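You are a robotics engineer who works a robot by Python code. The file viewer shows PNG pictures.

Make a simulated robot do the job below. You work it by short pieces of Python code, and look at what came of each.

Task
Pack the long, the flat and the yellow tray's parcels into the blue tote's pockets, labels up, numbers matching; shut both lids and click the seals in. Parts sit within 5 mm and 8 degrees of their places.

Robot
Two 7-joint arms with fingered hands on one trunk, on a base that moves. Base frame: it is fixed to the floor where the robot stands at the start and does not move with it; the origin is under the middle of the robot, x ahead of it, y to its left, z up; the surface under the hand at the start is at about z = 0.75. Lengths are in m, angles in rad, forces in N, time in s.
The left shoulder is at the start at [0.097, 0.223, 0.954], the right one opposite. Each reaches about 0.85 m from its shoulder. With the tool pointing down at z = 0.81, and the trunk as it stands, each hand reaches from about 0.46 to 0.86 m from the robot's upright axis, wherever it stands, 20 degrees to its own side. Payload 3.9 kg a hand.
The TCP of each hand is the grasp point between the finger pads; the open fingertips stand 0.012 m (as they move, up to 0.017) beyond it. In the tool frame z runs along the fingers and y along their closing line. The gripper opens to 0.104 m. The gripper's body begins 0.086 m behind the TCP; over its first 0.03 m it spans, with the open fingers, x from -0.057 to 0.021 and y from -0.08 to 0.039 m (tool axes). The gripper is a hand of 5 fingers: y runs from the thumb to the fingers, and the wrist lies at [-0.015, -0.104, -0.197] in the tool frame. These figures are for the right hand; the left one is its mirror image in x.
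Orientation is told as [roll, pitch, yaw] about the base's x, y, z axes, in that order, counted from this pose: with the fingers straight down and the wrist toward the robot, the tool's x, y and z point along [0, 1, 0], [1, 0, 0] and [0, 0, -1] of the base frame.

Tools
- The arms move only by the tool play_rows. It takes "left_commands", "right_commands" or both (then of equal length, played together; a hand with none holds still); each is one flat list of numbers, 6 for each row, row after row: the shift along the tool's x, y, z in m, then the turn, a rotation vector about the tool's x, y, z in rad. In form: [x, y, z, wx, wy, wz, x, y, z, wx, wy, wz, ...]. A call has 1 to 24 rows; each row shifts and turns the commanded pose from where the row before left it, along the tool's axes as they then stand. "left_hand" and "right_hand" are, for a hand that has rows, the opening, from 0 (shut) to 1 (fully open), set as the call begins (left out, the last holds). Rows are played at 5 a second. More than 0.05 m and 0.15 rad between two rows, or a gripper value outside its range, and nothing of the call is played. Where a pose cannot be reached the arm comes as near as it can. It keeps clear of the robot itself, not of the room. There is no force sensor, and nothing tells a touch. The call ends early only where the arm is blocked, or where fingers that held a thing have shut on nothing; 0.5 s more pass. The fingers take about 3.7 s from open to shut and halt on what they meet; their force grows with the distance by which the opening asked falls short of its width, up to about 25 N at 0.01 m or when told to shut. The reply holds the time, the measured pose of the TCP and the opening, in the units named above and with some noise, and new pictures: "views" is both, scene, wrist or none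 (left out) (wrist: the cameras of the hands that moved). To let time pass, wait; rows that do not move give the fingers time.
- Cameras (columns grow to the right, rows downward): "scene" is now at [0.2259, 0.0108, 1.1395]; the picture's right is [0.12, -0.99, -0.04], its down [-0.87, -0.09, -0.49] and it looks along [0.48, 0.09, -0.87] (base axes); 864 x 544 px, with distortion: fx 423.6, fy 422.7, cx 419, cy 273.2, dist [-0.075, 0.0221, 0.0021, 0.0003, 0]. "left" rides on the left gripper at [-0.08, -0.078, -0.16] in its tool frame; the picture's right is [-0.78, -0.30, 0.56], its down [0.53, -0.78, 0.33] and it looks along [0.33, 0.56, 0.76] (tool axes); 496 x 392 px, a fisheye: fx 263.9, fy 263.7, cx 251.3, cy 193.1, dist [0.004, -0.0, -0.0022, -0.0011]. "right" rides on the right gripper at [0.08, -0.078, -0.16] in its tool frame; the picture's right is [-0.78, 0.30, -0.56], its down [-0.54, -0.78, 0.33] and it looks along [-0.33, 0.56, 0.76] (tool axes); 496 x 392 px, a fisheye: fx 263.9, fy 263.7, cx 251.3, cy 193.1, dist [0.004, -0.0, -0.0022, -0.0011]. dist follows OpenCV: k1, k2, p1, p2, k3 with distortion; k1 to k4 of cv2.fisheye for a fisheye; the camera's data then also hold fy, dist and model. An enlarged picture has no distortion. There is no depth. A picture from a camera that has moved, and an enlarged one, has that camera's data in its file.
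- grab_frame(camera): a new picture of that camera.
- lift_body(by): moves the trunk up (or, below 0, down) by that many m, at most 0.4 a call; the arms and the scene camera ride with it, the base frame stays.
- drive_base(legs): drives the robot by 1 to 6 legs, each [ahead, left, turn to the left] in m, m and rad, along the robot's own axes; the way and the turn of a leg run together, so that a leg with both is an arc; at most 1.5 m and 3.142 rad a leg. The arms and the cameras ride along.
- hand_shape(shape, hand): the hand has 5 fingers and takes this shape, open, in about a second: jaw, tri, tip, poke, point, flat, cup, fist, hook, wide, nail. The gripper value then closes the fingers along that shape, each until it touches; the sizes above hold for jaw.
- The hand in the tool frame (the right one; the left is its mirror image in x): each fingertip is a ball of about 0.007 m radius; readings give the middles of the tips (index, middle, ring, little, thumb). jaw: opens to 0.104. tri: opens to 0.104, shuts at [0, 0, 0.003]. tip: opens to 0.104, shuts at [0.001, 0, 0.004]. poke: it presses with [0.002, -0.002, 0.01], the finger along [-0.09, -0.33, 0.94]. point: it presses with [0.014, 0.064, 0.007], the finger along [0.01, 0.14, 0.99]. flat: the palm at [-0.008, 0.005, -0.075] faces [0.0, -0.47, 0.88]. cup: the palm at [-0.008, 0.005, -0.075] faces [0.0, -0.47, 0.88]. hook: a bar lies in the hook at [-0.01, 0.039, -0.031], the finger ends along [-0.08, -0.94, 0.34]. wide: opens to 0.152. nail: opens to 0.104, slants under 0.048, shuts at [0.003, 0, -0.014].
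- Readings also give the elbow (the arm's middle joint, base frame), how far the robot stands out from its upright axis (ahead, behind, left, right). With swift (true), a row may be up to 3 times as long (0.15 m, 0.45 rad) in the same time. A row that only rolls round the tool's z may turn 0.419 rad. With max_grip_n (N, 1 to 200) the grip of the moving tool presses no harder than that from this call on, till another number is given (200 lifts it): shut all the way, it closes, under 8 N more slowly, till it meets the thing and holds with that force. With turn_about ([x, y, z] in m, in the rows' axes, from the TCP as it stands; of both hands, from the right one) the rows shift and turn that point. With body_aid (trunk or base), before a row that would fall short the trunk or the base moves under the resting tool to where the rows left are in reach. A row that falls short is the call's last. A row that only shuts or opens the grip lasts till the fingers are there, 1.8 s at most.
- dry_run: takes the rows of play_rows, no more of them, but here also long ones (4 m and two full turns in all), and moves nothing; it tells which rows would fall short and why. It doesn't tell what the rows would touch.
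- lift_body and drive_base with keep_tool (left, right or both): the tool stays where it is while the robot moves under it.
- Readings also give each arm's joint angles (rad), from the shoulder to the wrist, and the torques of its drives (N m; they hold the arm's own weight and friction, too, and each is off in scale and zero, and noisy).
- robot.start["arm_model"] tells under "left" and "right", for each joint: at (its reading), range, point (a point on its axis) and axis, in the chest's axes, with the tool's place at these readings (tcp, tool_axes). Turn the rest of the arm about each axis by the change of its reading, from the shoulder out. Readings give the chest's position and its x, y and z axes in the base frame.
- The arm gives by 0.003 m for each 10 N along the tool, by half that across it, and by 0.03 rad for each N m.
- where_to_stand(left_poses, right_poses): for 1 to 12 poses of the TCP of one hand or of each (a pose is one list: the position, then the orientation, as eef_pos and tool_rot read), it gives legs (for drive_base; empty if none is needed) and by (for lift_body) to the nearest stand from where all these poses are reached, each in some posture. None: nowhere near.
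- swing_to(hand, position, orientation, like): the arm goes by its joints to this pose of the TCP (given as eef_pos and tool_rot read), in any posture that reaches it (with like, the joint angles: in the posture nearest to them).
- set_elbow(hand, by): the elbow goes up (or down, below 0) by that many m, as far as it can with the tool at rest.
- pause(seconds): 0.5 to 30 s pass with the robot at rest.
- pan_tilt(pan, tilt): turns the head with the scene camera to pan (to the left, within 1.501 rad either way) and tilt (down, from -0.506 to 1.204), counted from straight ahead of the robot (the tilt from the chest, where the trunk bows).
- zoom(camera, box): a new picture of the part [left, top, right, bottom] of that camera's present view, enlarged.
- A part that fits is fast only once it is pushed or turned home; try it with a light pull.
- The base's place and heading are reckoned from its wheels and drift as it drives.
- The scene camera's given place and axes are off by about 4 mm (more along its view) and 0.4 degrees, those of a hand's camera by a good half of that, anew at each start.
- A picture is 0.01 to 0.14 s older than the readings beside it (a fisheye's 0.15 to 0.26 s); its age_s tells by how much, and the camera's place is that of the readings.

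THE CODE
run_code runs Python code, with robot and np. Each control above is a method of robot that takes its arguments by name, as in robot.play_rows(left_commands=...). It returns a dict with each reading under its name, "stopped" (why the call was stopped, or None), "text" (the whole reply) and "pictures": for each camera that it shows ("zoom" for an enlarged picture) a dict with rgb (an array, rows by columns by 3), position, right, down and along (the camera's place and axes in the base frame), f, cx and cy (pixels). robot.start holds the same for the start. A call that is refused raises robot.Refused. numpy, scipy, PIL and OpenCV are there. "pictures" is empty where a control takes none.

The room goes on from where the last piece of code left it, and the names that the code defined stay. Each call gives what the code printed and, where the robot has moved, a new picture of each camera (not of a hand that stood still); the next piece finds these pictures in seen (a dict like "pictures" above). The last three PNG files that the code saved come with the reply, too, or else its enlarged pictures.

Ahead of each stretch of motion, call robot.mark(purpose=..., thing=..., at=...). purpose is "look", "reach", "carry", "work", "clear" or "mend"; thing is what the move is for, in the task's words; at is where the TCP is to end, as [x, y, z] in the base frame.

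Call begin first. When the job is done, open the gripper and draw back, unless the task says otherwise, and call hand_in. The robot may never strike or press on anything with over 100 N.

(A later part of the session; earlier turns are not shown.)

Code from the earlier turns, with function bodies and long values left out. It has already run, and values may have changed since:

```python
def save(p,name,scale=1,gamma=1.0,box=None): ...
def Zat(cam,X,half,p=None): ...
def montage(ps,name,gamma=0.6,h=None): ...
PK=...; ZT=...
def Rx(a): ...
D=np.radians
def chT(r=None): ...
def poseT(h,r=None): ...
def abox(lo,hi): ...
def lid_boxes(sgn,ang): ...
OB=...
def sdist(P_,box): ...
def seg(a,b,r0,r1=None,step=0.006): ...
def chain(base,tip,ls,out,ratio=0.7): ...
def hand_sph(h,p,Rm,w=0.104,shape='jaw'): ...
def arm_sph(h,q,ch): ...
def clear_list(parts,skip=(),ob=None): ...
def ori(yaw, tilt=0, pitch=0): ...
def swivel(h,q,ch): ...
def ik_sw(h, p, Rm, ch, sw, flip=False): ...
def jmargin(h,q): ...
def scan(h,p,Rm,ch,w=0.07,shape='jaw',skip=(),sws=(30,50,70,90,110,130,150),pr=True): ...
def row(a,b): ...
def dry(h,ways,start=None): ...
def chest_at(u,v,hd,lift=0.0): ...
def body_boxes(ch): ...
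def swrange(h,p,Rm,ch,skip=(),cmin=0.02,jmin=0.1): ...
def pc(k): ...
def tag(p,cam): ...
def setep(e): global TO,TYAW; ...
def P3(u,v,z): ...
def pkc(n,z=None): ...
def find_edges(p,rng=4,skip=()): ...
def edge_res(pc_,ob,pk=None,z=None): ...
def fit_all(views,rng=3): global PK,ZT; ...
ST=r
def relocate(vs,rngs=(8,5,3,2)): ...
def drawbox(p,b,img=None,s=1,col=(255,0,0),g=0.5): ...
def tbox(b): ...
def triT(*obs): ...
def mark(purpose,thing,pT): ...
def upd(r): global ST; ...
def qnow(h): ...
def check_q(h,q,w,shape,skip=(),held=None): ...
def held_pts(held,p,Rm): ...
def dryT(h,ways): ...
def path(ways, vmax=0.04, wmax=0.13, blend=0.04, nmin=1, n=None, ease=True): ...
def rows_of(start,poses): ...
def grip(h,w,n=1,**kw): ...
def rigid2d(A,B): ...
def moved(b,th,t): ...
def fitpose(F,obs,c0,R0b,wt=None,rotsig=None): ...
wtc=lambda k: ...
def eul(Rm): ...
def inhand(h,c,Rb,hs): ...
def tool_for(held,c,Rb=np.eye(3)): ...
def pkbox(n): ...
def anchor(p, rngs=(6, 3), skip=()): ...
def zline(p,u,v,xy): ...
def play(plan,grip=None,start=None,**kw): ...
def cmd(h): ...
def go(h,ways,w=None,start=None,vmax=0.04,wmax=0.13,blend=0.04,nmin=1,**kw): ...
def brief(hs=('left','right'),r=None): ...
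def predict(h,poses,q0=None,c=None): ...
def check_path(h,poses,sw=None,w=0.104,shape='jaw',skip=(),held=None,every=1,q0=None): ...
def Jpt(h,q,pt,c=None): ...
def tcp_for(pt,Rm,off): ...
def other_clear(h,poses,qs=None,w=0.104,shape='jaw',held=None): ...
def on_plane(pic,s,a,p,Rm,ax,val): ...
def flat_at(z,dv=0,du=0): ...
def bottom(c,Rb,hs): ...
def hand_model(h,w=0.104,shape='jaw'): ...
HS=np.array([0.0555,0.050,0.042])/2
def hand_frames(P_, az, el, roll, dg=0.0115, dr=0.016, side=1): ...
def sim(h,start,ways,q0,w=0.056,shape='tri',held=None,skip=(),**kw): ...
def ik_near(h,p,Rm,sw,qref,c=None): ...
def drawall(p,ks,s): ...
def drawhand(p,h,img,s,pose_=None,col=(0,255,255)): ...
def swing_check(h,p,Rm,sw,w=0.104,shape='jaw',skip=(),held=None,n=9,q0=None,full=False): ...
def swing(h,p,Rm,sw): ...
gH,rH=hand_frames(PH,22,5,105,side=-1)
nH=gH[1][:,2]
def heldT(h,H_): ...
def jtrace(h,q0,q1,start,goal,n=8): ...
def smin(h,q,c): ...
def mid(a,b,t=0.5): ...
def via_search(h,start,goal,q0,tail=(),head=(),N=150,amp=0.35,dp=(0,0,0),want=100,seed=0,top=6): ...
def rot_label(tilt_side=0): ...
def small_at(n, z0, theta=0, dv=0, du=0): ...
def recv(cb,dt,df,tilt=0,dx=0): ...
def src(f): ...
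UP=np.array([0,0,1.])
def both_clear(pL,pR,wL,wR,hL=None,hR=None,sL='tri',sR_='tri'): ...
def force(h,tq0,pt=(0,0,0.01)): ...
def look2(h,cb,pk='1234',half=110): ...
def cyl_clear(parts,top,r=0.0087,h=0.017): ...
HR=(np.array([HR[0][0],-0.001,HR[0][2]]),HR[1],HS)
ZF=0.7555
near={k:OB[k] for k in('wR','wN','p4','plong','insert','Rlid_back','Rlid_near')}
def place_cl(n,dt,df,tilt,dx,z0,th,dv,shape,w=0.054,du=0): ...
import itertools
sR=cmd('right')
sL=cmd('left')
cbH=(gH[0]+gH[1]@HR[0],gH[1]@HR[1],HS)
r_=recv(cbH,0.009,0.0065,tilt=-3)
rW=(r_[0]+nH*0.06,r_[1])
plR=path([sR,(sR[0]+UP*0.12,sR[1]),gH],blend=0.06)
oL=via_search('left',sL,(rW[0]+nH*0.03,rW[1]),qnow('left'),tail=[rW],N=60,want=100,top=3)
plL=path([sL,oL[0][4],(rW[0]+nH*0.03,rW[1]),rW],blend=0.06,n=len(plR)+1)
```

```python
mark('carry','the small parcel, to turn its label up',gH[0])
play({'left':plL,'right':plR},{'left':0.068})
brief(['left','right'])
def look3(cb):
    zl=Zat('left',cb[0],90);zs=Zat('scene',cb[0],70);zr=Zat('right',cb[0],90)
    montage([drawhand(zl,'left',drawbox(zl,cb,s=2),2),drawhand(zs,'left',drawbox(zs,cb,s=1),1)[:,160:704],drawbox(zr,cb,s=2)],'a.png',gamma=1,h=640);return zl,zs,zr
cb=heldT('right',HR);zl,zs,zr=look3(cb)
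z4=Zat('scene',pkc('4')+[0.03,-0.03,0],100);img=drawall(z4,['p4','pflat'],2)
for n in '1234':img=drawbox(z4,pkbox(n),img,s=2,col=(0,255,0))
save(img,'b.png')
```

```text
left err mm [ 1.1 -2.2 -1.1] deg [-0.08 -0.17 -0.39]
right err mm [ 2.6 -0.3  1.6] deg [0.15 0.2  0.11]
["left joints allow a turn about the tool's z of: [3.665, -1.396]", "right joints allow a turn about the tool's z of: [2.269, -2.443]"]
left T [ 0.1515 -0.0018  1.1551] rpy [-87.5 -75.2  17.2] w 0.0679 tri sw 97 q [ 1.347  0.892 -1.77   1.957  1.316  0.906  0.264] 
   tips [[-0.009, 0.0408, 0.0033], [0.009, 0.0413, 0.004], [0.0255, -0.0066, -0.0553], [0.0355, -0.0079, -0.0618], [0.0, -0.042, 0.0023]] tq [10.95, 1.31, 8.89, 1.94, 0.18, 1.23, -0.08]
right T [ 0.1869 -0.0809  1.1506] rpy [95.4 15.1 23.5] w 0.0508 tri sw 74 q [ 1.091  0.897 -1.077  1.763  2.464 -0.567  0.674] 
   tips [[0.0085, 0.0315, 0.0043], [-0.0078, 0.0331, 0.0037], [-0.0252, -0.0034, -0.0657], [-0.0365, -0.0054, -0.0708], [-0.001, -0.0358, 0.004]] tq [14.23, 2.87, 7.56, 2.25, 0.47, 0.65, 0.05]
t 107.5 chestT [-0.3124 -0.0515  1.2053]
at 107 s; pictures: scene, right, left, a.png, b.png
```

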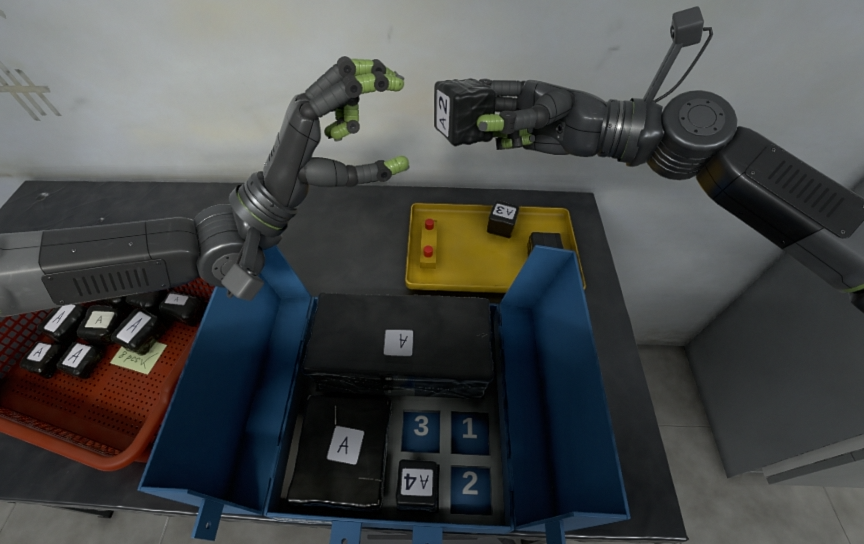

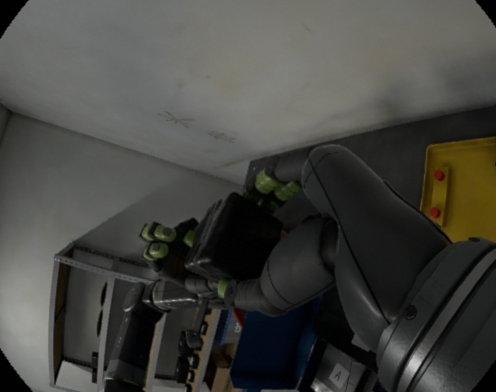

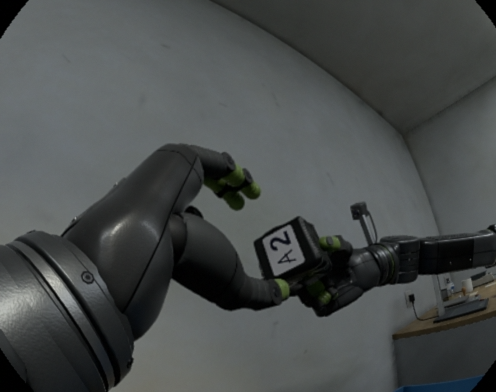

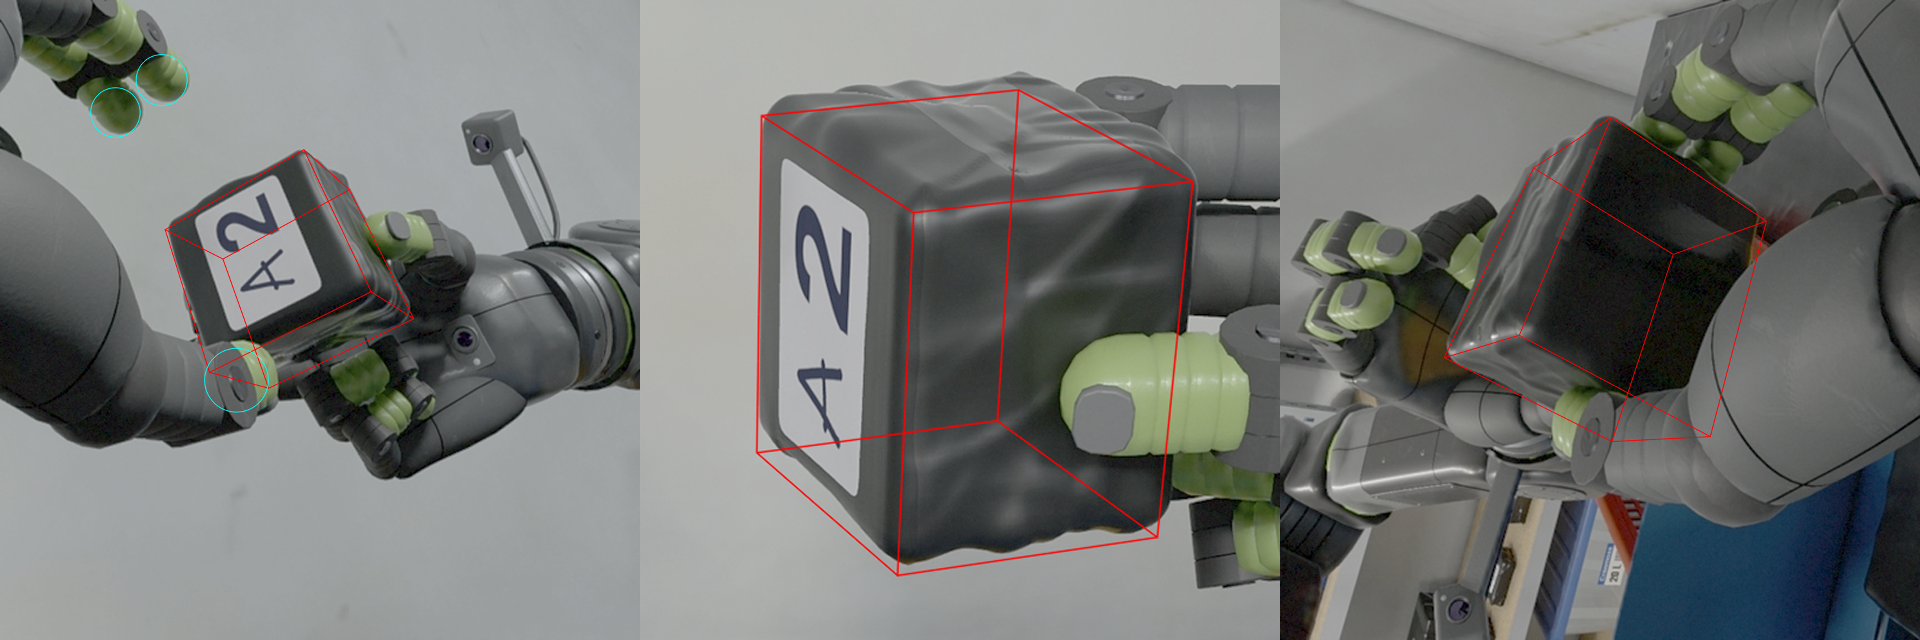

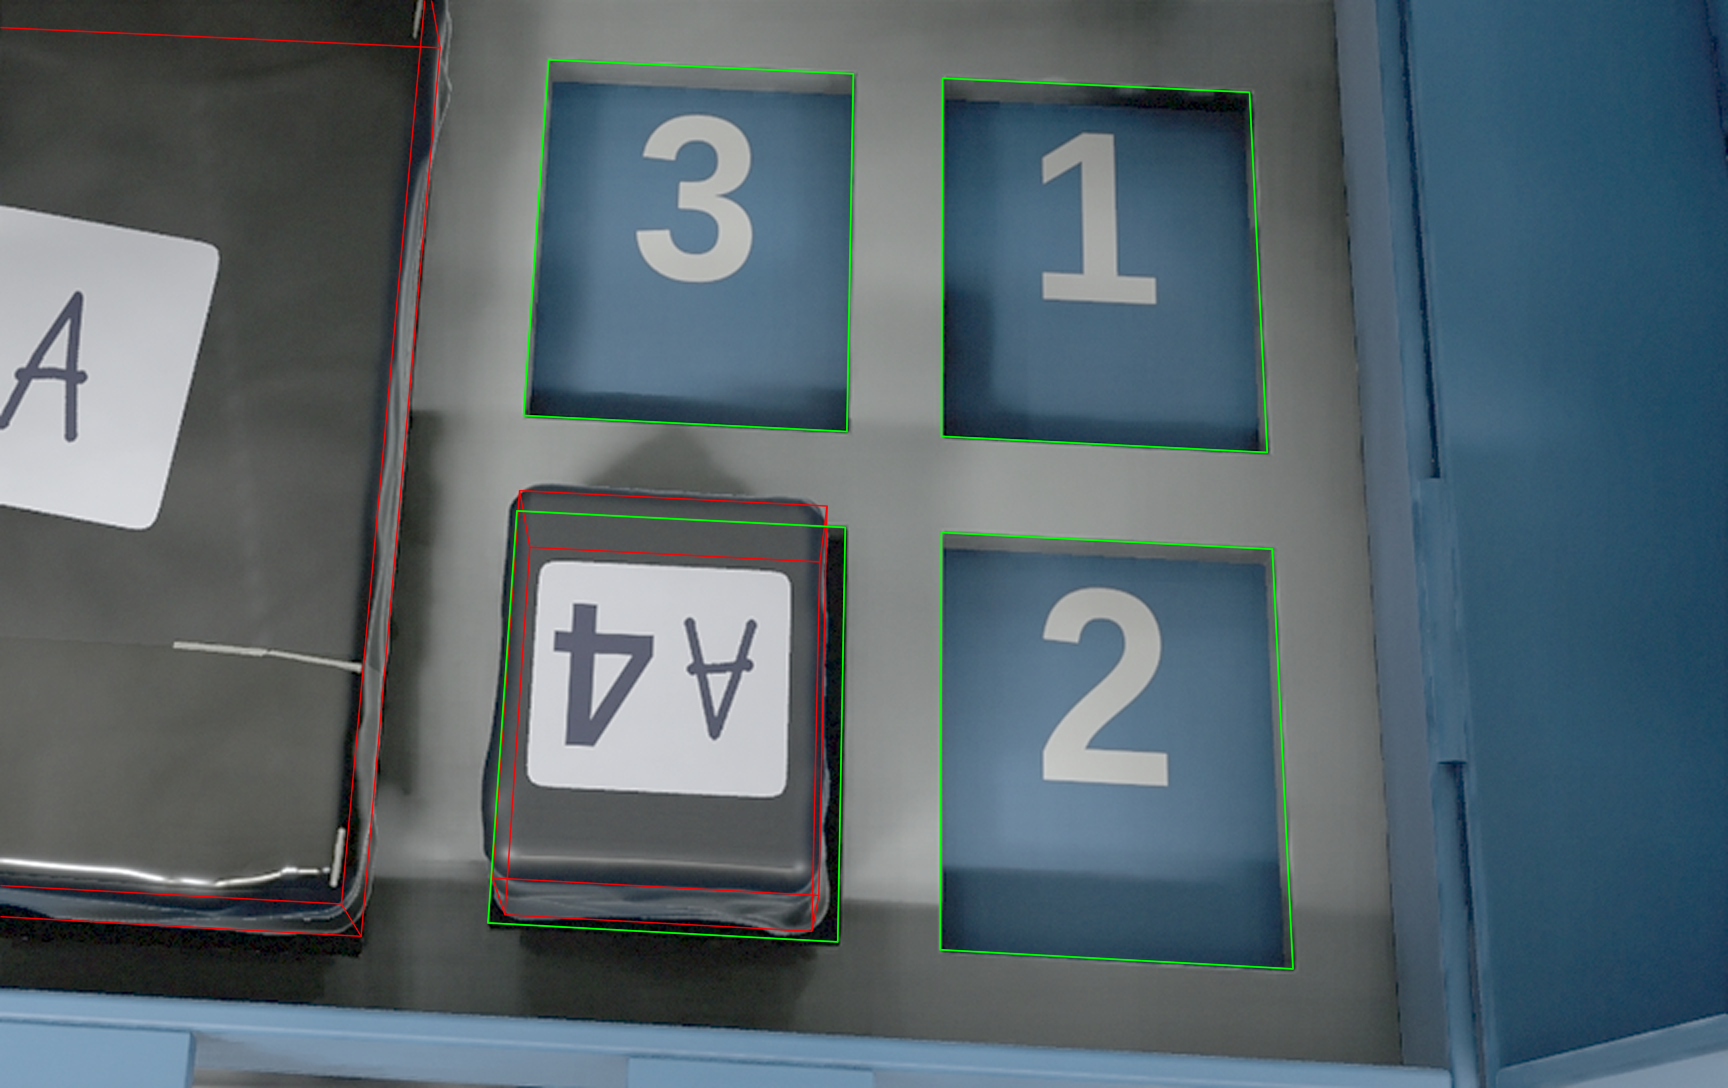

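```python
OB['p4']=(pkc('4',ZF+HS[2])+[0,0.0016,0],np.eye(3),HS);near['p4']=OB['p4']
cb=heldT('right',HR);nb=cb[1][:,2]
rT=recv(cb,0.0065,0.0068,tilt=-9)
off=np.array([0,0.0015,-0.0003])
mark('reach','parcel 2',rT[0])
go('left',[(rT[0]+off+nb*0.025,rT[1]),(rT[0]+off,rT[1])],w=0.063,vmax=0.02,blend=0.01)
def tips_in(cb,hs=('left',)):
    for h in hs:
        p,Rm=poseT(h);print(h,np.round((np.array(ST[h+'_fingertips'])[[0,1,4]]@Rm.T+p-cb[0])@cb[1],4).tolist())
brief(['left'])
cb=heldT('right',HR);tips_in(cb);print(np.round((poseT('left')[0]-recv(cb,0.0065,0.0068,tilt=-9)[0])@cb[1],4))
zl,zs,zr=look3(cb)
```

```text
left err mm [ 0.2 -0.5  1.2] deg [ 0.12 -0.33 -0.52]
["left joints allow a turn about the tool's z of: [3.84, -1.396]"]
left T [ 0.1754 -0.0532  1.1537] rpy [-82.8 -74.8   6.2] w 0.0636 tri sw 97 q [ 1.389  0.709 -1.78   1.784  1.265  0.887  0.403] 
   tips [[-0.0091, 0.0392, 0.0038], [0.0092, 0.0383, 0.0037], [0.0255, -0.0066, -0.0553], [0.0355, -0.0079, -0.0618], [-0.0002, -0.0383, 0.0031]] tq [12.65, 1.41, 9.1, 1.32, 0.22, 1.05, -0.07]
t 109.0 chestT [-0.3121 -0.0517  1.2052]
left [[-0.009, -0.0401, 0.0171], [0.009, -0.0394, 0.0142], [0.0005, 0.0373, 0.0151]]
[ 0.0004 -0.001   0.0014]
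at 109 s; pictures: scene, left, a.png
```

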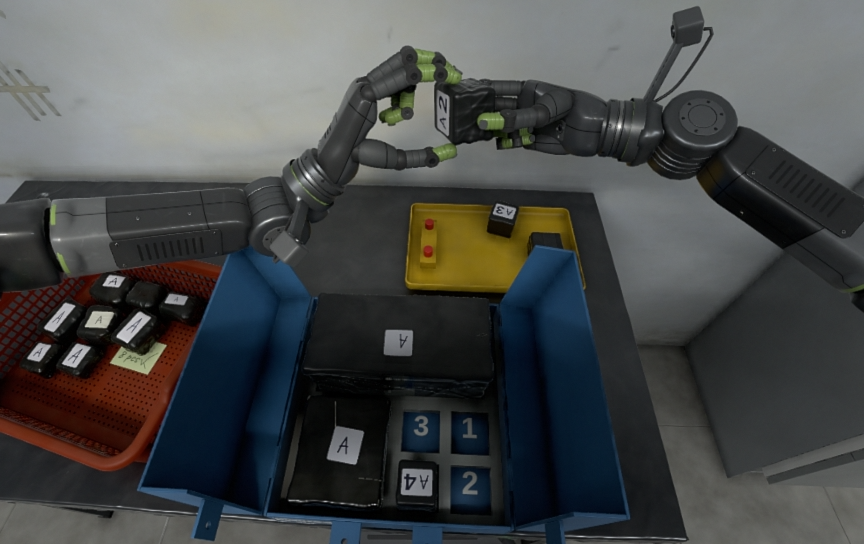

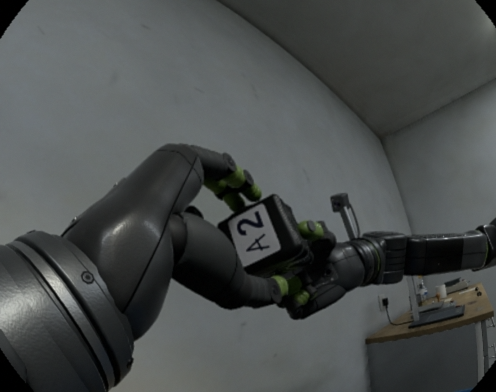

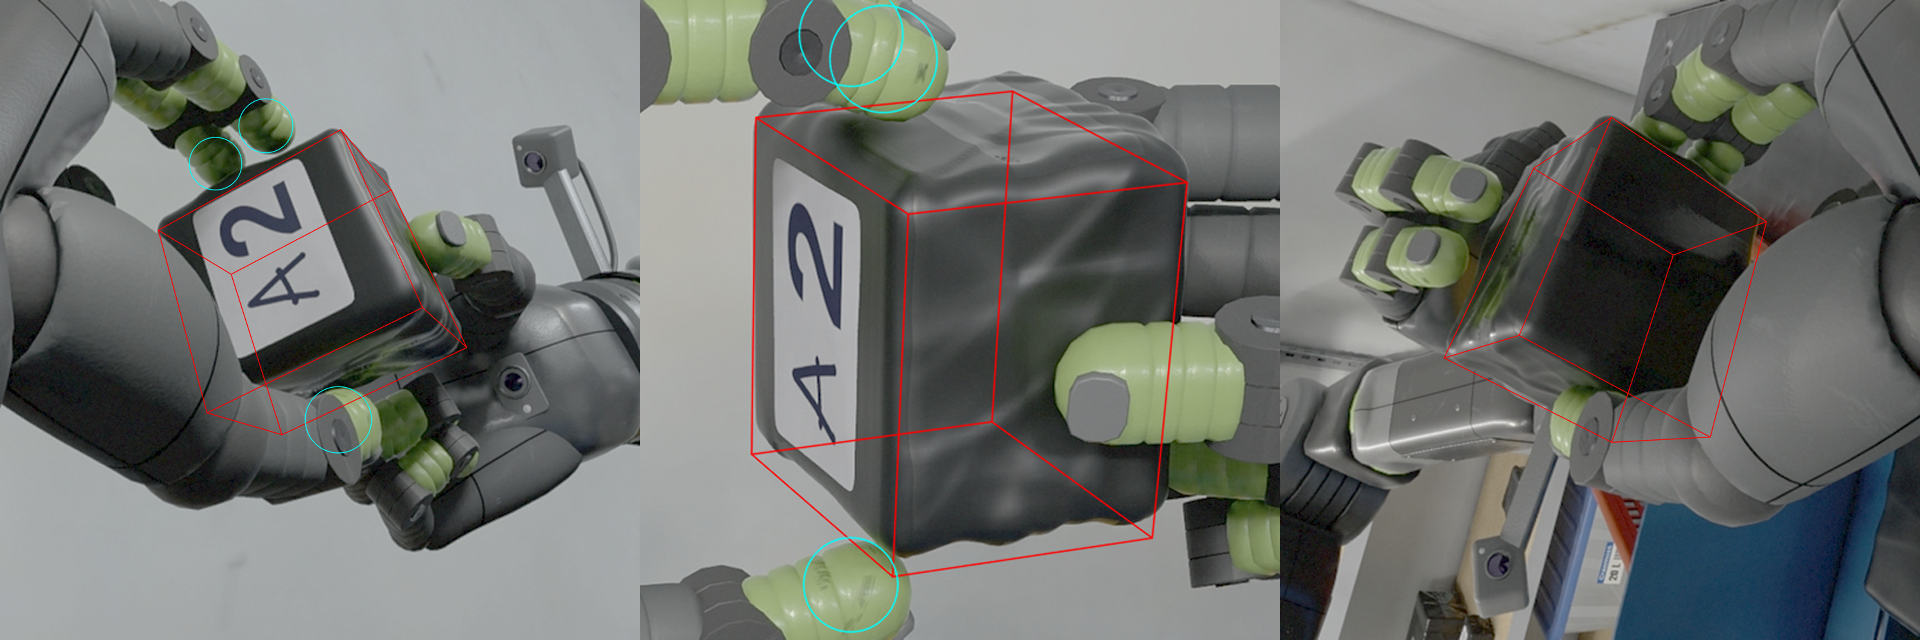

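```python
p,Rm=cmd('left');t_=(p+Rm[:,2]*0.001,Rm)
play({'left':[t_]*4},{'left':0.038},max_grip_n=14)
brief(['left','right'])
cb=heldT('right',HR);tips_in(cb)
zl,zs,zr=look3(cb)
```

```text
left err mm [-1.  -2.   0.8] deg [ 0.05 -0.33 -0.51]
["left joints allow a turn about the tool's z of: [3.84, -1.396]"]
left T [ 0.1745 -0.0557  1.1533] rpy [-83.1 -74.8   6.5] w 0.0457 tri sw 96 q [ 1.388  0.705 -1.778  1.782  1.267  0.885  0.401] 
   tips [[-0.0083, 0.0319, 0.0037], [0.008, 0.0312, 0.005], [0.0247, -0.0059, -0.0652], [0.0363, -0.006, -0.0698], [-0.0007, -0.0294, 0.0029]] tq [12.41, 0.99, 7.7, 1.18, 0.01, 0.8, 0.0]
right T [ 0.1864 -0.0796  1.1492] rpy [95.3 15.1 23.6] w 0.0512 tri sw 74 q [ 1.089  0.899 -1.077  1.763  2.464 -0.569  0.674] 
   tips [[0.0085, 0.0315, 0.0043], [-0.0091, 0.0317, 0.0043], [-0.0252, -0.0034, -0.0657], [-0.0365, -0.0054, -0.0708], [0.0001, -0.035, 0.0032]] tq [15.37, 2.74, 8.73, 2.01, 0.79, 0.74, 0.07]
t 110.8 chestT [-0.3121 -0.0518  1.2052]
left [[-0.0104, -0.0335, 0.0132], [0.0054, -0.033, 0.0093], [-0.0023, 0.0277, 0.0117]]
at 111 s; pictures: scene, left, a.png
```

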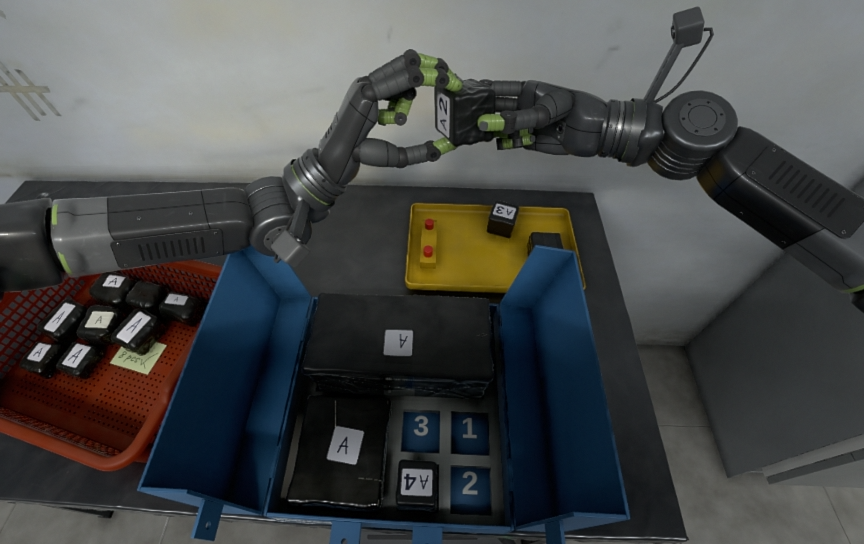

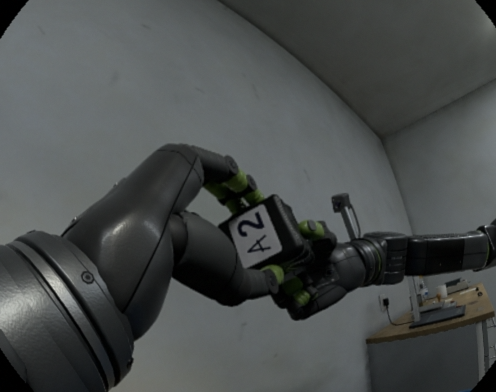

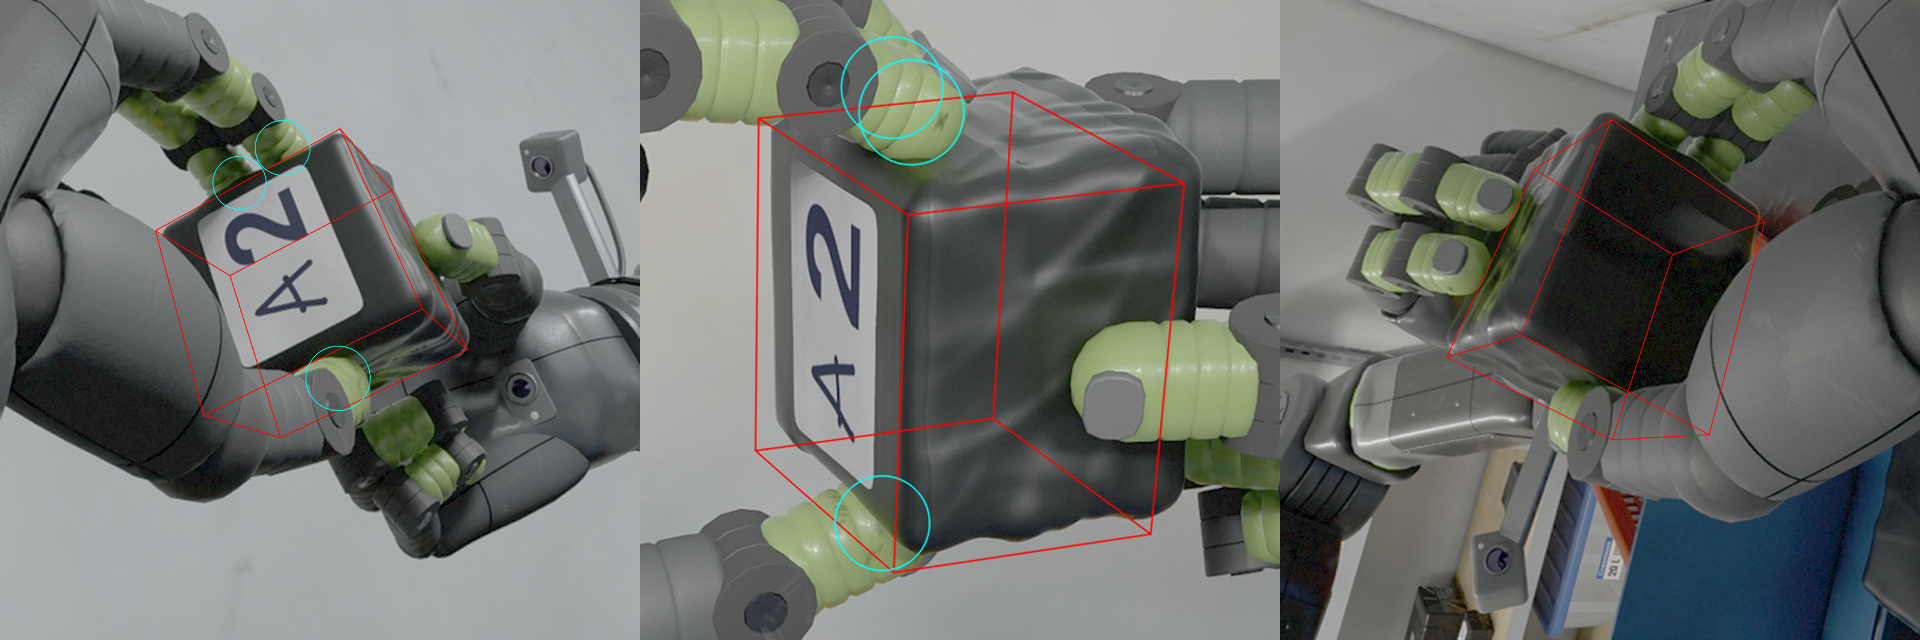

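```python
mark('clear','parcel 2',cmd('right')[0]-nH*0.07)
grip('right',0.068)
brief(['left','right'])
for i in range(4):
    p=robot.grab_frame(camera='left')['pictures']['left'];print(np.round(p['position'],4),np.round(p['along'],4))
HL=inhand('left',cb[0],cb[1],HS);print(np.round(HL[0],4),np.round(HL[1],3))
HL=(np.array([HL[0][0],0.0006,0.0156]),HL[1],HS)
cb=heldT('left',HL);zl,zs,zr=look3(cb)
```

```text
left T [ 0.1744 -0.0558  1.1529] rpy [-82.7 -74.8   6.2] w 0.0457 tri sw 96 q [ 1.388  0.705 -1.778  1.782  1.267  0.885  0.401] 
   tips [[-0.0086, 0.031, 0.0046], [0.0088, 0.032, 0.0044], [0.025, -0.0043, -0.0655], [0.0375, -0.0046, -0.0697], [-0.0008, -0.0315, 0.0028]] tq [13.73, 1.11, 9.24, 1.3, 0.23, 1.25, -0.01]
right T [ 0.1865 -0.0795  1.1496] rpy [95.3 15.1 23.6] w 0.0676 tri sw 74 q [ 1.089  0.899 -1.075  1.763  2.464 -0.569  0.674] 
   tips [[0.0085, 0.0395, 0.0045], [-0.0088, 0.0412, 0.0035], [-0.0251, -0.0058, -0.0563], [-0.0369, -0.0074, -0.0626], [-0.0006, -0.0425, 0.0034]] tq [13.14, 2.67, 7.68, 1.81, 0.48, 0.51, -0.09]
t 112.4 chestT [-0.3121 -0.0518  1.2052]
[0.4932 0.1933 1.1027] [ 0.5202 -0.7426  0.4218]
[0.4932 0.1933 1.1027] [ 0.5202 -0.7426  0.4218]
[0.4932 0.1933 1.1027] [ 0.5202 -0.7426  0.4218]
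[0.4932 0.1933 1.1027] [ 0.5202 -0.7426  0.4218]
[ 0.0038 -0.0015  0.0144] [[ 0.986 -0.01  -0.163]
 [-0.008 -1.     0.016]
 [-0.164 -0.014 -0.986]]
at 112 s; pictures: scene, right, a.png
```

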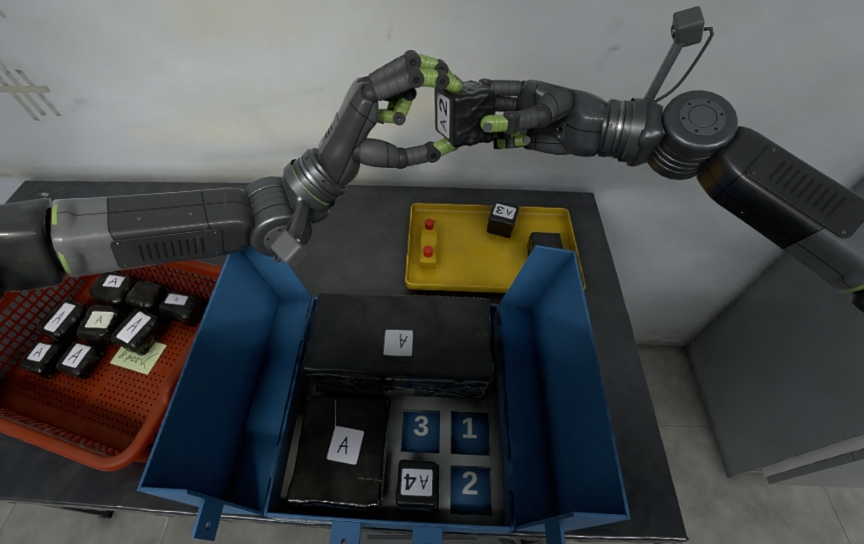

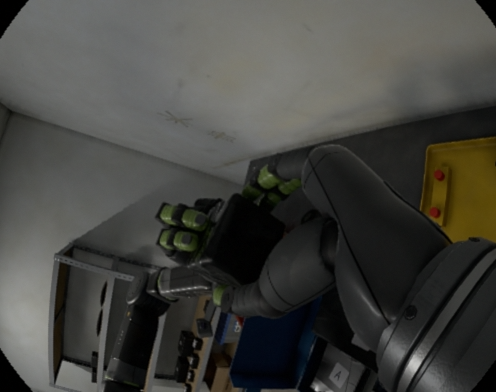

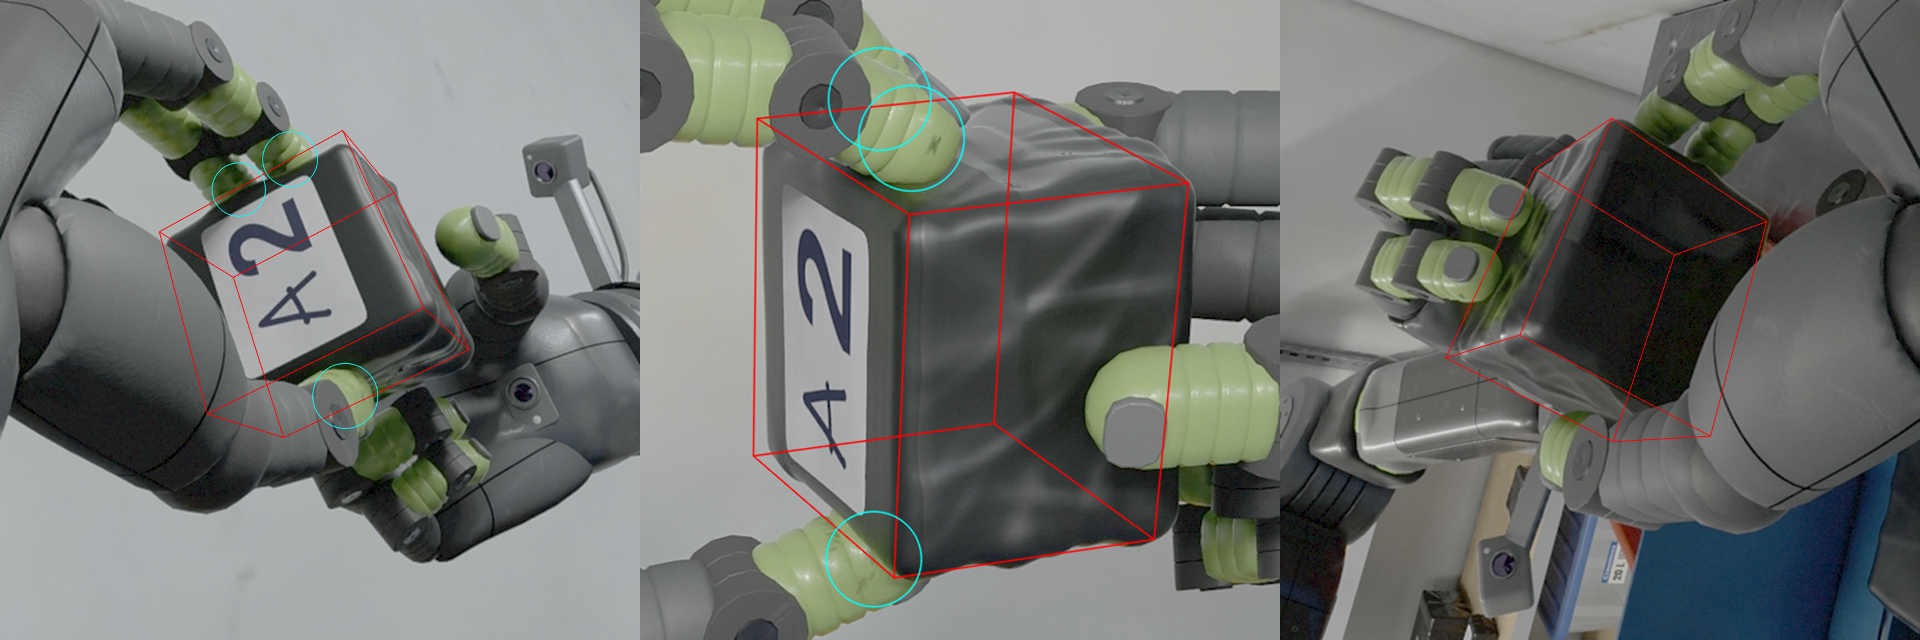

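```python
HL=(np.array([0.0038,-0.001,0.0163]),HL[1]@Rx(D(-1.0)),HS)
cb=heldT('left',HL);zl,zs,zr=look3(cb);tips_in(cb)
def pl_pose(n,z0,th,dv,du=0): return tool_for(HL,*small_at(n,z0,th,dv,du))
for th in (5,6,7,8,9,10):
  for z0 in (0.764,0.766,0.768):
    dv=0.0027-max(0,ZT-z0)*np.tan(D(th))-0.0010
    p_,R_=pl_pose('2',z0,th,dv)
    print(th,z0,'dv %.4f'%dv,[[c for c in clear_list(hand_sph('left',p_,R_,w,'tri'),ob=near) if c[2] in('p4','wR')] for w in(0.047,0.0515)])
```

```text
left [[-0.0106, -0.0319, 0.0135], [0.0066, -0.0331, 0.0109], [-0.0021, 0.0305, 0.0141]]
5 0.764 dv 0.0013 [[(-0.0059, 'middle', 'wR'), (0.004, 'thumb', 'p4')], [(-0.0067, 'middle', 'wR'), (0.0022, 'thumb', 'p4')]]
5 0.766 dv 0.0015 [[(-0.0047, 'middle', 'wR'), (0.0051, 'thumb', 'p4')], [(-0.0048, 'middle', 'wR'), (0.0032, 'thumb', 'p4')]]
5 0.768 dv 0.0016 [[(-0.0029, 'middle', 'wR'), (0.0061, 'thumb', 'p4')], [(-0.0028, 'middle', 'wR'), (0.0043, 'thumb', 'p4')]]
6 0.764 dv 0.0012 [[(-0.0047, 'middle', 'wR'), (0.0033, 'thumb', 'p4')], [(-0.0053, 'middle', 'wR'), (0.0016, 'thumb', 'p4')]]
6 0.766 dv 0.0014 [[(-0.0033, 'middle', 'wR'), (0.0045, 'thumb', 'p4')], [(-0.0034, 'middle', 'wR'), (0.0026, 'thumb', 'p4')]]
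6 0.768 dv 0.0016 [[(-0.0015, 'middle', 'wR'), (0.0054, 'thumb', 'p4')], [(-0.0014, 'middle', 'wR'), (0.0037, 'thumb', 'p4')]]
7 0.764 dv 0.0011 [[(-0.0034, 'middle', 'wR'), (0.0027, 'thumb', 'p4')], [(-0.0038, 'middle', 'wR'), (0.001, 'thumb', 'p4')]]
7 0.766 dv 0.0014 [[(-0.0018, 'middle', 'wR'), (0.0039, 'thumb', 'p4')], [(-0.002, 'middle', 'wR'), (0.0019, 'thumb', 'p4')]]
7 0.768 dv 0.0016 [[(-0.0001, 'middle', 'wR'), (0.0048, 'thumb', 'p4')], [(-0.0, 'middle', 'wR'), (0.003, 'thumb', 'p4')]]
8 0.764 dv 0.0010 [[(-0.0021, 'middle', 'wR'), (0.002, 'thumb', 'p4')], [(-0.0024, 'middle', 'wR'), (0.0004, 'thumb', 'p4')]]
8 0.766 dv 0.0013 [[(-0.0004, 'middle', 'wR'), (0.0032, 'thumb', 'p4')], [(-0.0005, 'middle', 'wR'), (0.0013, 'thumb', 'p4')]]
8 0.768 dv 0.0016 [[(0.0014, 'middle', 'wR'), (0.0042, 'thumb', 'p4')], [(0.0014, 'middle', 'wR'), (0.0024, 'thumb', 'p4')]]
9 0.764 dv 0.0010 [[(-0.0007, 'middle', 'wR'), (0.0014, 'thumb', 'p4')], [(-0.001, 'middle', 'wR'), (-0.0003, 'thumb', 'p4')]]
9 0.766 dv 0.0013 [[(0.001, 'middle', 'wR'), (0.0026, 'thumb', 'p4')], [(0.0007, 'thumb', 'p4'), (0.0009, 'middle', 'wR')]]
9 0.768 dv 0.0016 [[(0.0028, 'middle', 'wR'), (0.0035, 'thumb', 'p4')], [(0.0018, 'thumb', 'p4'), (0.0028, 'middle', 'wR')]]
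10 0.764 dv 0.0009 [[(0.0007, 'middle', 'wR'), (0.0008, 'thumb', 'p4')], [(-0.0009, 'thumb', 'p4'), (0.0004, 'middle', 'wR')]]
10 0.766 dv 0.0012 [[(0.002, 'thumb', 'p4'), (0.0024, 'middle', 'wR')], [(0.0, 'thumb', 'p4'), (0.0023, 'middle', 'wR')]]
10 0.768 dv 0.0016 [[(0.0029, 'thumb', 'p4'), (0.0042, 'middle', 'wR')], [(0.0012, 'thumb', 'p4'), (0.0042, 'middle', 'wR')]]
at 112 s; pictures: a.png
```

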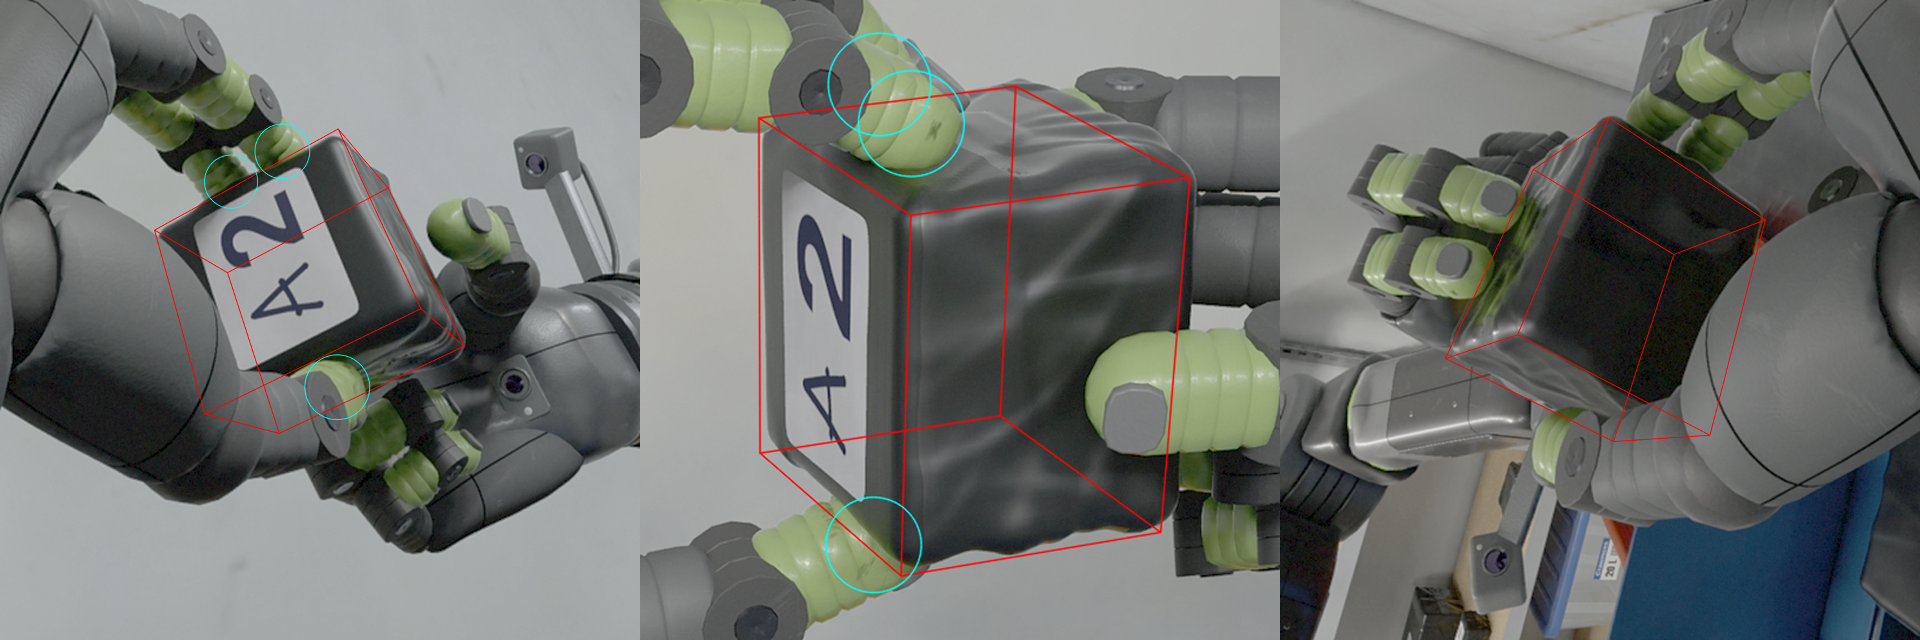

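```python
for t in (0,-8,-15):
    print(t);scan('right',pc('D')+UP*0.0115,ori(90,t),chT(),0.068,'tri',skip=('pD',),sws=(50,60,70,80,90,100))
    print(clear_list(hand_sph('right',pc('D')+UP*0.0115,ori(90,t),0.068,'tri'),ob={k:v for k,v in OB.items() if 'lid' in k or k=='p3'})[:2])
print(np.degrees(np.arctan2(OB['pD'][1][1,0],OB['pD'][1][0,0])))
sR=cmd('right');sL=cmd('left')
p2=pl_pose('2',0.766,9,0.0012)
gD=(pc('D')+UP*0.0115,ori(90,0))
plR=path([sR,(sR[0]-nH*0.07,sR[1]),(gD[0]+UP*0.13,gD[1]),(gD[0]+UP*0.05,gD[1])],blend=0.04)
plL=[sL]*3+path([sL,(p2[0]+[0,0.01,0.1],p2[1]),(p2[0]+[0,0.001,0.010],p2[1])],blend=0.06)
print(len(plL),len(plR),both_clear(plL,plR,0.05,0.068,HL))
check_path('right',plR,None,0.068,'tri',every=2);check_path('left',plL,None,0.047,'tri',held=HL,every=1)
print(dryT('left',plL+[p2]).split('\n')[0],dryT('right',plR+[gD]).split('\n')[0])
```

```text
0
  hand [(0.0093, 'thumb', 'trayR'), (0.0222, 'index', 'trayfloor'), (0.0235, 'middle', 'p3')] 
  q4 -1.00 unreach
[(0.0235, 'middle', 'p3'), (0.1024, 'cam', 'Rlid_far')]
-8
  hand [(0.0094, 'thumb', 'trayR'), (0.021, 'index', 'trayfloor'), (0.0248, 'middle', 'p3')] 
  q4 0.55 50:j0.52 c0.089 | 60:j0.52 c0.095 | 70:j0.52 c0.100 | 80:j0.52 c0.103 | 90:j0.52 c0.106 | 100:j0.51 c0.108
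[(0.0248, 'middle', 'p3'), (0.0918, 'cam', 'Rlid_far')]
-15
  hand [(0.0094, 'thumb', 'trayR'), (0.02, 'index', 'trayfloor'), (0.024, 'index', 'table')] 
  q4 0.80 50:j0.76 c0.092 | 60:j0.76 c0.097 | 70:j0.76 c0.101 | 80:j0.76 c0.104 | 90:j0.74 c0.106 | 100:j0.54 c0.108
[(0.0261, 'middle', 'p3'), (0.0878, 'cam', 'Rlid_far')]
90.0
18 21 [0.003, 0.032, 0.059, 0.071, 0.088, 0.105, 0.123, 0.148, 0.178, 0.211, 0.231, 0.218, 0.212, 0.214, 0.229, 0.25, 0.272, 0.28, 0.272, 0.261, 0.256]
0 [ 0.19  -0.095  1.148] sw 73 j0.38 (0.1293, 'palm', 'Rlid_far') (0.1486, 'fore', 'Rlid_far')  body 0.288
2 [ 0.216 -0.152  1.13 ] sw 70 j0.32 (0.1392, 'little', 'Rlid_far') (0.1739, 'fore', 'Rlid_far')  body 0.306
4 [ 0.23  -0.166  1.102] sw 67 j0.38 (0.1357, 'thumb', 'Rlid_far') (0.1784, 'upper', 'Rlid_near')  body 0.299
6 [ 0.243 -0.18   1.075] sw 65 j0.46 (0.1115, 'thumb', 'Rlid_far') (0.1748, 'upper', 'Rlid_near')  body 0.292
8 [ 0.256 -0.194  1.047] sw 64 j0.52 (0.0964, 'thumb', 'Rlid_far') (0.1568, 'fore', 'wall')  body 0.285
10 [ 0.269 -0.208  1.02 ] sw 65 j0.42 (0.0916, 'thumb', 'Rlid_far') (0.1372, 'fore', 'wall')  body 0.278
12 [ 0.282 -0.222  0.992] sw 66 j0.38 (0.099, 'thumb', 'Rlid_far') (0.1256, 'fore', 'wall')  body 0.273
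14 [ 0.295 -0.236  0.965] sw 68 j0.40 (0.1179, 'thumb', 'Rlid_far') (0.1221, 'fore', 'wall')  body 0.270
16 [ 0.308 -0.25   0.937] sw 70 j0.48 (0.1279, 'thumb', 'pD') (0.126, 'fore', 'wall')  body 0.272
18 [ 0.317 -0.26   0.88 ] sw 72 j0.52 (0.0738, 'middle', 'pD') (0.133, 'fore', 'wall')  body 0.267
20 [ 0.317 -0.26   0.837] sw 72 j0.32 (0.032, 'index', 'pD') (0.1182, 'fore', 'Rlid_far')  body 0.253
0 [ 0.176 -0.054  1.152] sw 96 j0.73 (0.0643, 'neck', 'Llid_far') (0.054, 'fore', 'Llid_far') (0.1866, 'held', 'Rlid_far') body 0.223
1 [ 0.176 -0.054  1.152] sw 96 j0.73 (0.0643, 'neck', 'Llid_far') (0.054, 'fore', 'Llid_far') (0.1866, 'held', 'Rlid_far') body 0.223
2 [ 0.176 -0.054  1.152] sw 96 j0.73 (0.0643, 'neck', 'Llid_far') (0.054, 'fore', 'Llid_far') (0.1866, 'held', 'Rlid_far') body 0.223
3 [ 0.166 -0.055  1.144] sw 97 j0.71 (0.0662, 'neck', 'Llid_far') (0.0559, 'fore', 'Llid_far') (0.1772, 'held', 'Rlid_far') body 0.215
4 [ 0.143 -0.058  1.125] sw 100 j0.64 (0.0732, 'neck', 'Llid_far') (0.0629, 'fore', 'Llid_far') (0.1588, 'held', 'Rlid_far') body 0.199
5 [ 0.118 -0.061  1.103] sw 102 j0.58 (0.0841, 'neck', 'Llid_far') (0.0739, 'fore', 'Llid_far') (0.1434, 'held', 'Rlid_far') body 0.182
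6 [ 0.093 -0.065  1.082] sw 104 j0.51 (0.091, 'neck', 'Llid_top') (0.0783, 'fore', 'Llid_top') (0.1342, 'held', 'Rlid_far') body 0.165
7 [ 0.068 -0.068  1.061] sw 106 j0.45 (0.0963, 'neck', 'Llid_top') (0.084, 'fore', 'Llid_top') (0.1313, 'held', 'Rlid_far') body 0.148
8 [ 0.043 -0.071  1.039] sw 107 j0.40 (0.1037, 'neck', 'Llid_top') (0.0913, 'fore', 'Llid_top') (0.1282, 'held', 'Rlid_far') body 0.131
9 [ 0.018 -0.075  1.018] sw 109 j0.34 (0.1127, 'neck', 'Llid_top') (0.0999, 'fore', 'Llid_top') (0.1137, 'held', 'plong') body 0.114
10 [-0.007 -0.078  0.996] sw 110 j0.29 (0.1138, 'thumb', 'plong') (0.1085, 'fore', 'Llid_top') (0.0921, 'held', 'plong') body 0.097
11 [-0.032 -0.081  0.975] sw 109 j0.25 (0.1054, 'thumb', 'plong') (0.1171, 'fore', 'Llid_top') (0.0747, 'held', 'plong') body 0.079
12 [-0.057 -0.084  0.954] sw 107 j0.21 (0.1049, 'thumb', 'plong') (0.1231, 'fore', 'Llid_top') (0.0696, 'held', 'plong') body 0.061
13 [-0.082 -0.088  0.931] sw 104 j0.19 (0.0826, 'index', 'Rlid_near') (0.1256, 'fore', 'Llid_top') (0.0714, 'held', 'Rlid_near') body 0.043
14 [-0.103 -0.092  0.898] sw 101 j0.21 (0.0581, 'index', 'Rlid_near') (0.1133, 'fore', 'Llid_top') (0.052, 'held', 'Rlid_near') body 0.027
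15 [-0.111 -0.096  0.86 ] sw 99 j0.27 (0.0439, 'index', 'Rlid_near') (0.0874, 'fore', 'Llid_top') (0.0215, 'held', 'wN') body 0.021
16 [-0.111 -0.099  0.829] sw 98 j0.34 (0.0184, 'thumb', 'p4') (0.0635, 'fore', 'Llid_top') (0.0185, 'held', 'p4') body 0.022
17 [-0.111 -0.101  0.817] sw 97 j0.37 (0.0086, 'thumb', 'p4') (0.0546, 'fore', 'Llid_top') (0.008, 'held', 'insert') body 0.025
every row is in reach right hand would fall short: row 22 (row 22: the arm is stretched; short by 0.019 m and 0.0 rad; the last pose is in reach with the trunk moved by -0.15 m; with body_aid the robot looks for a place from which the rows are in reach)
at 112 s; pictures: scene
```

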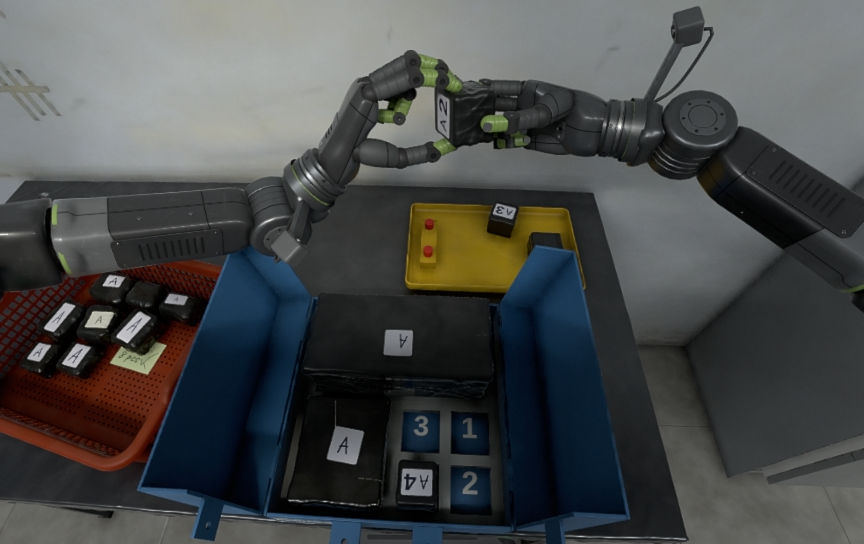

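```python
gD=(pc('D')+UP*0.0115,ori(90,-12))
plR=path([sR,(sR[0]-nH*0.07,sR[1]),(gD[0]+UP*0.13,gD[1]),(gD[0]+UP*0.055,gD[1])],blend=0.04)
t=dryT('right',plR+[gD]).split('\n')[0];print(t,len(plR))
assert t.startswith('every')
sim('right',sR,plR,qnow('right'),0.068)
mark('carry','parcel 2',p2[0])
play({'left':plL,'right':plR})
brief(['left','right'])
cb=heldT('left',HL);print(np.round(bottom(*cb),4),PK['2'])
zl,zs=look2('left',cb,'12',half=90)
zr=Zat('right',pc('D'),100);zs2=Zat('scene',pc('D'),70)
montage([drawall(zr,['pD','p3'],2),drawall(zs2,['pD','p3'],2)],'b.png',gamma=1,h=760)
```

```text
every row is in reach 22
   right n22 sw 74->72 jmin 0.34 dq 0.16 arm 0.127 body 0.274 err 0.000 (0.0351, 'index', 'pD') [ 1.11  0.59 -1.12  0.88  1.79 -1.14 -1.54]
left err mm [-0.7  1.5 -0.8] deg [ 0.3  -0.35 -0.12]
right err mm [-0.4  1.7  1.4] deg [ 0.11 -0.09 -0.09]
["left joints allow a turn about the tool's z of: [0.349, -1.396]", "right joints allow a turn about the tool's z of: [3.84, -0.524]"]
left T [-0.1121 -0.0991  0.8165] rpy [ -9.   -8.6 -90.6] w 0.0459 tri sw 96 q [ 1.29   0.428 -2.086  2.154  0.763 -0.429  0.464] 
   tips [[-0.0086, 0.031, 0.0046], [0.0078, 0.0317, 0.0038], [0.025, -0.0043, -0.0655], [0.0375, -0.0046, -0.0697], [-0.0008, -0.0315, 0.0028]] tq [9.9, 0.77, 6.86, 4.02, 0.03, 1.08, -0.03]
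right T [ 0.3167 -0.2585  0.8434] rpy [-12.1  -0.1  89.9] w 0.0677 tri sw 70 q [ 1.098  0.59  -1.084  0.902  1.758 -1.154 -1.529] 
   tips [[0.009, 0.0412, 0.0044], [-0.0088, 0.0412, 0.0035], [-0.0258, -0.0073, -0.0553], [-0.0361, -0.0081, -0.0618], [-0.0006, -0.0425, 0.0034]] tq [17.29, 2.85, 5.84, 2.67, 0.67, 0.29, 0.07]
t 117.7 chestT [-0.312  -0.0524  1.205 ]
[[-0.083  -0.0792  0.7755]
 [-0.0831 -0.1286  0.783 ]
 [-0.1385 -0.0791  0.7751]
 [-0.1386 -0.1285  0.7827]] [-0.1411 -0.0796 -0.1359 -0.0802]
at 118 s; pictures: scene, right, left, a.png, b.png
```

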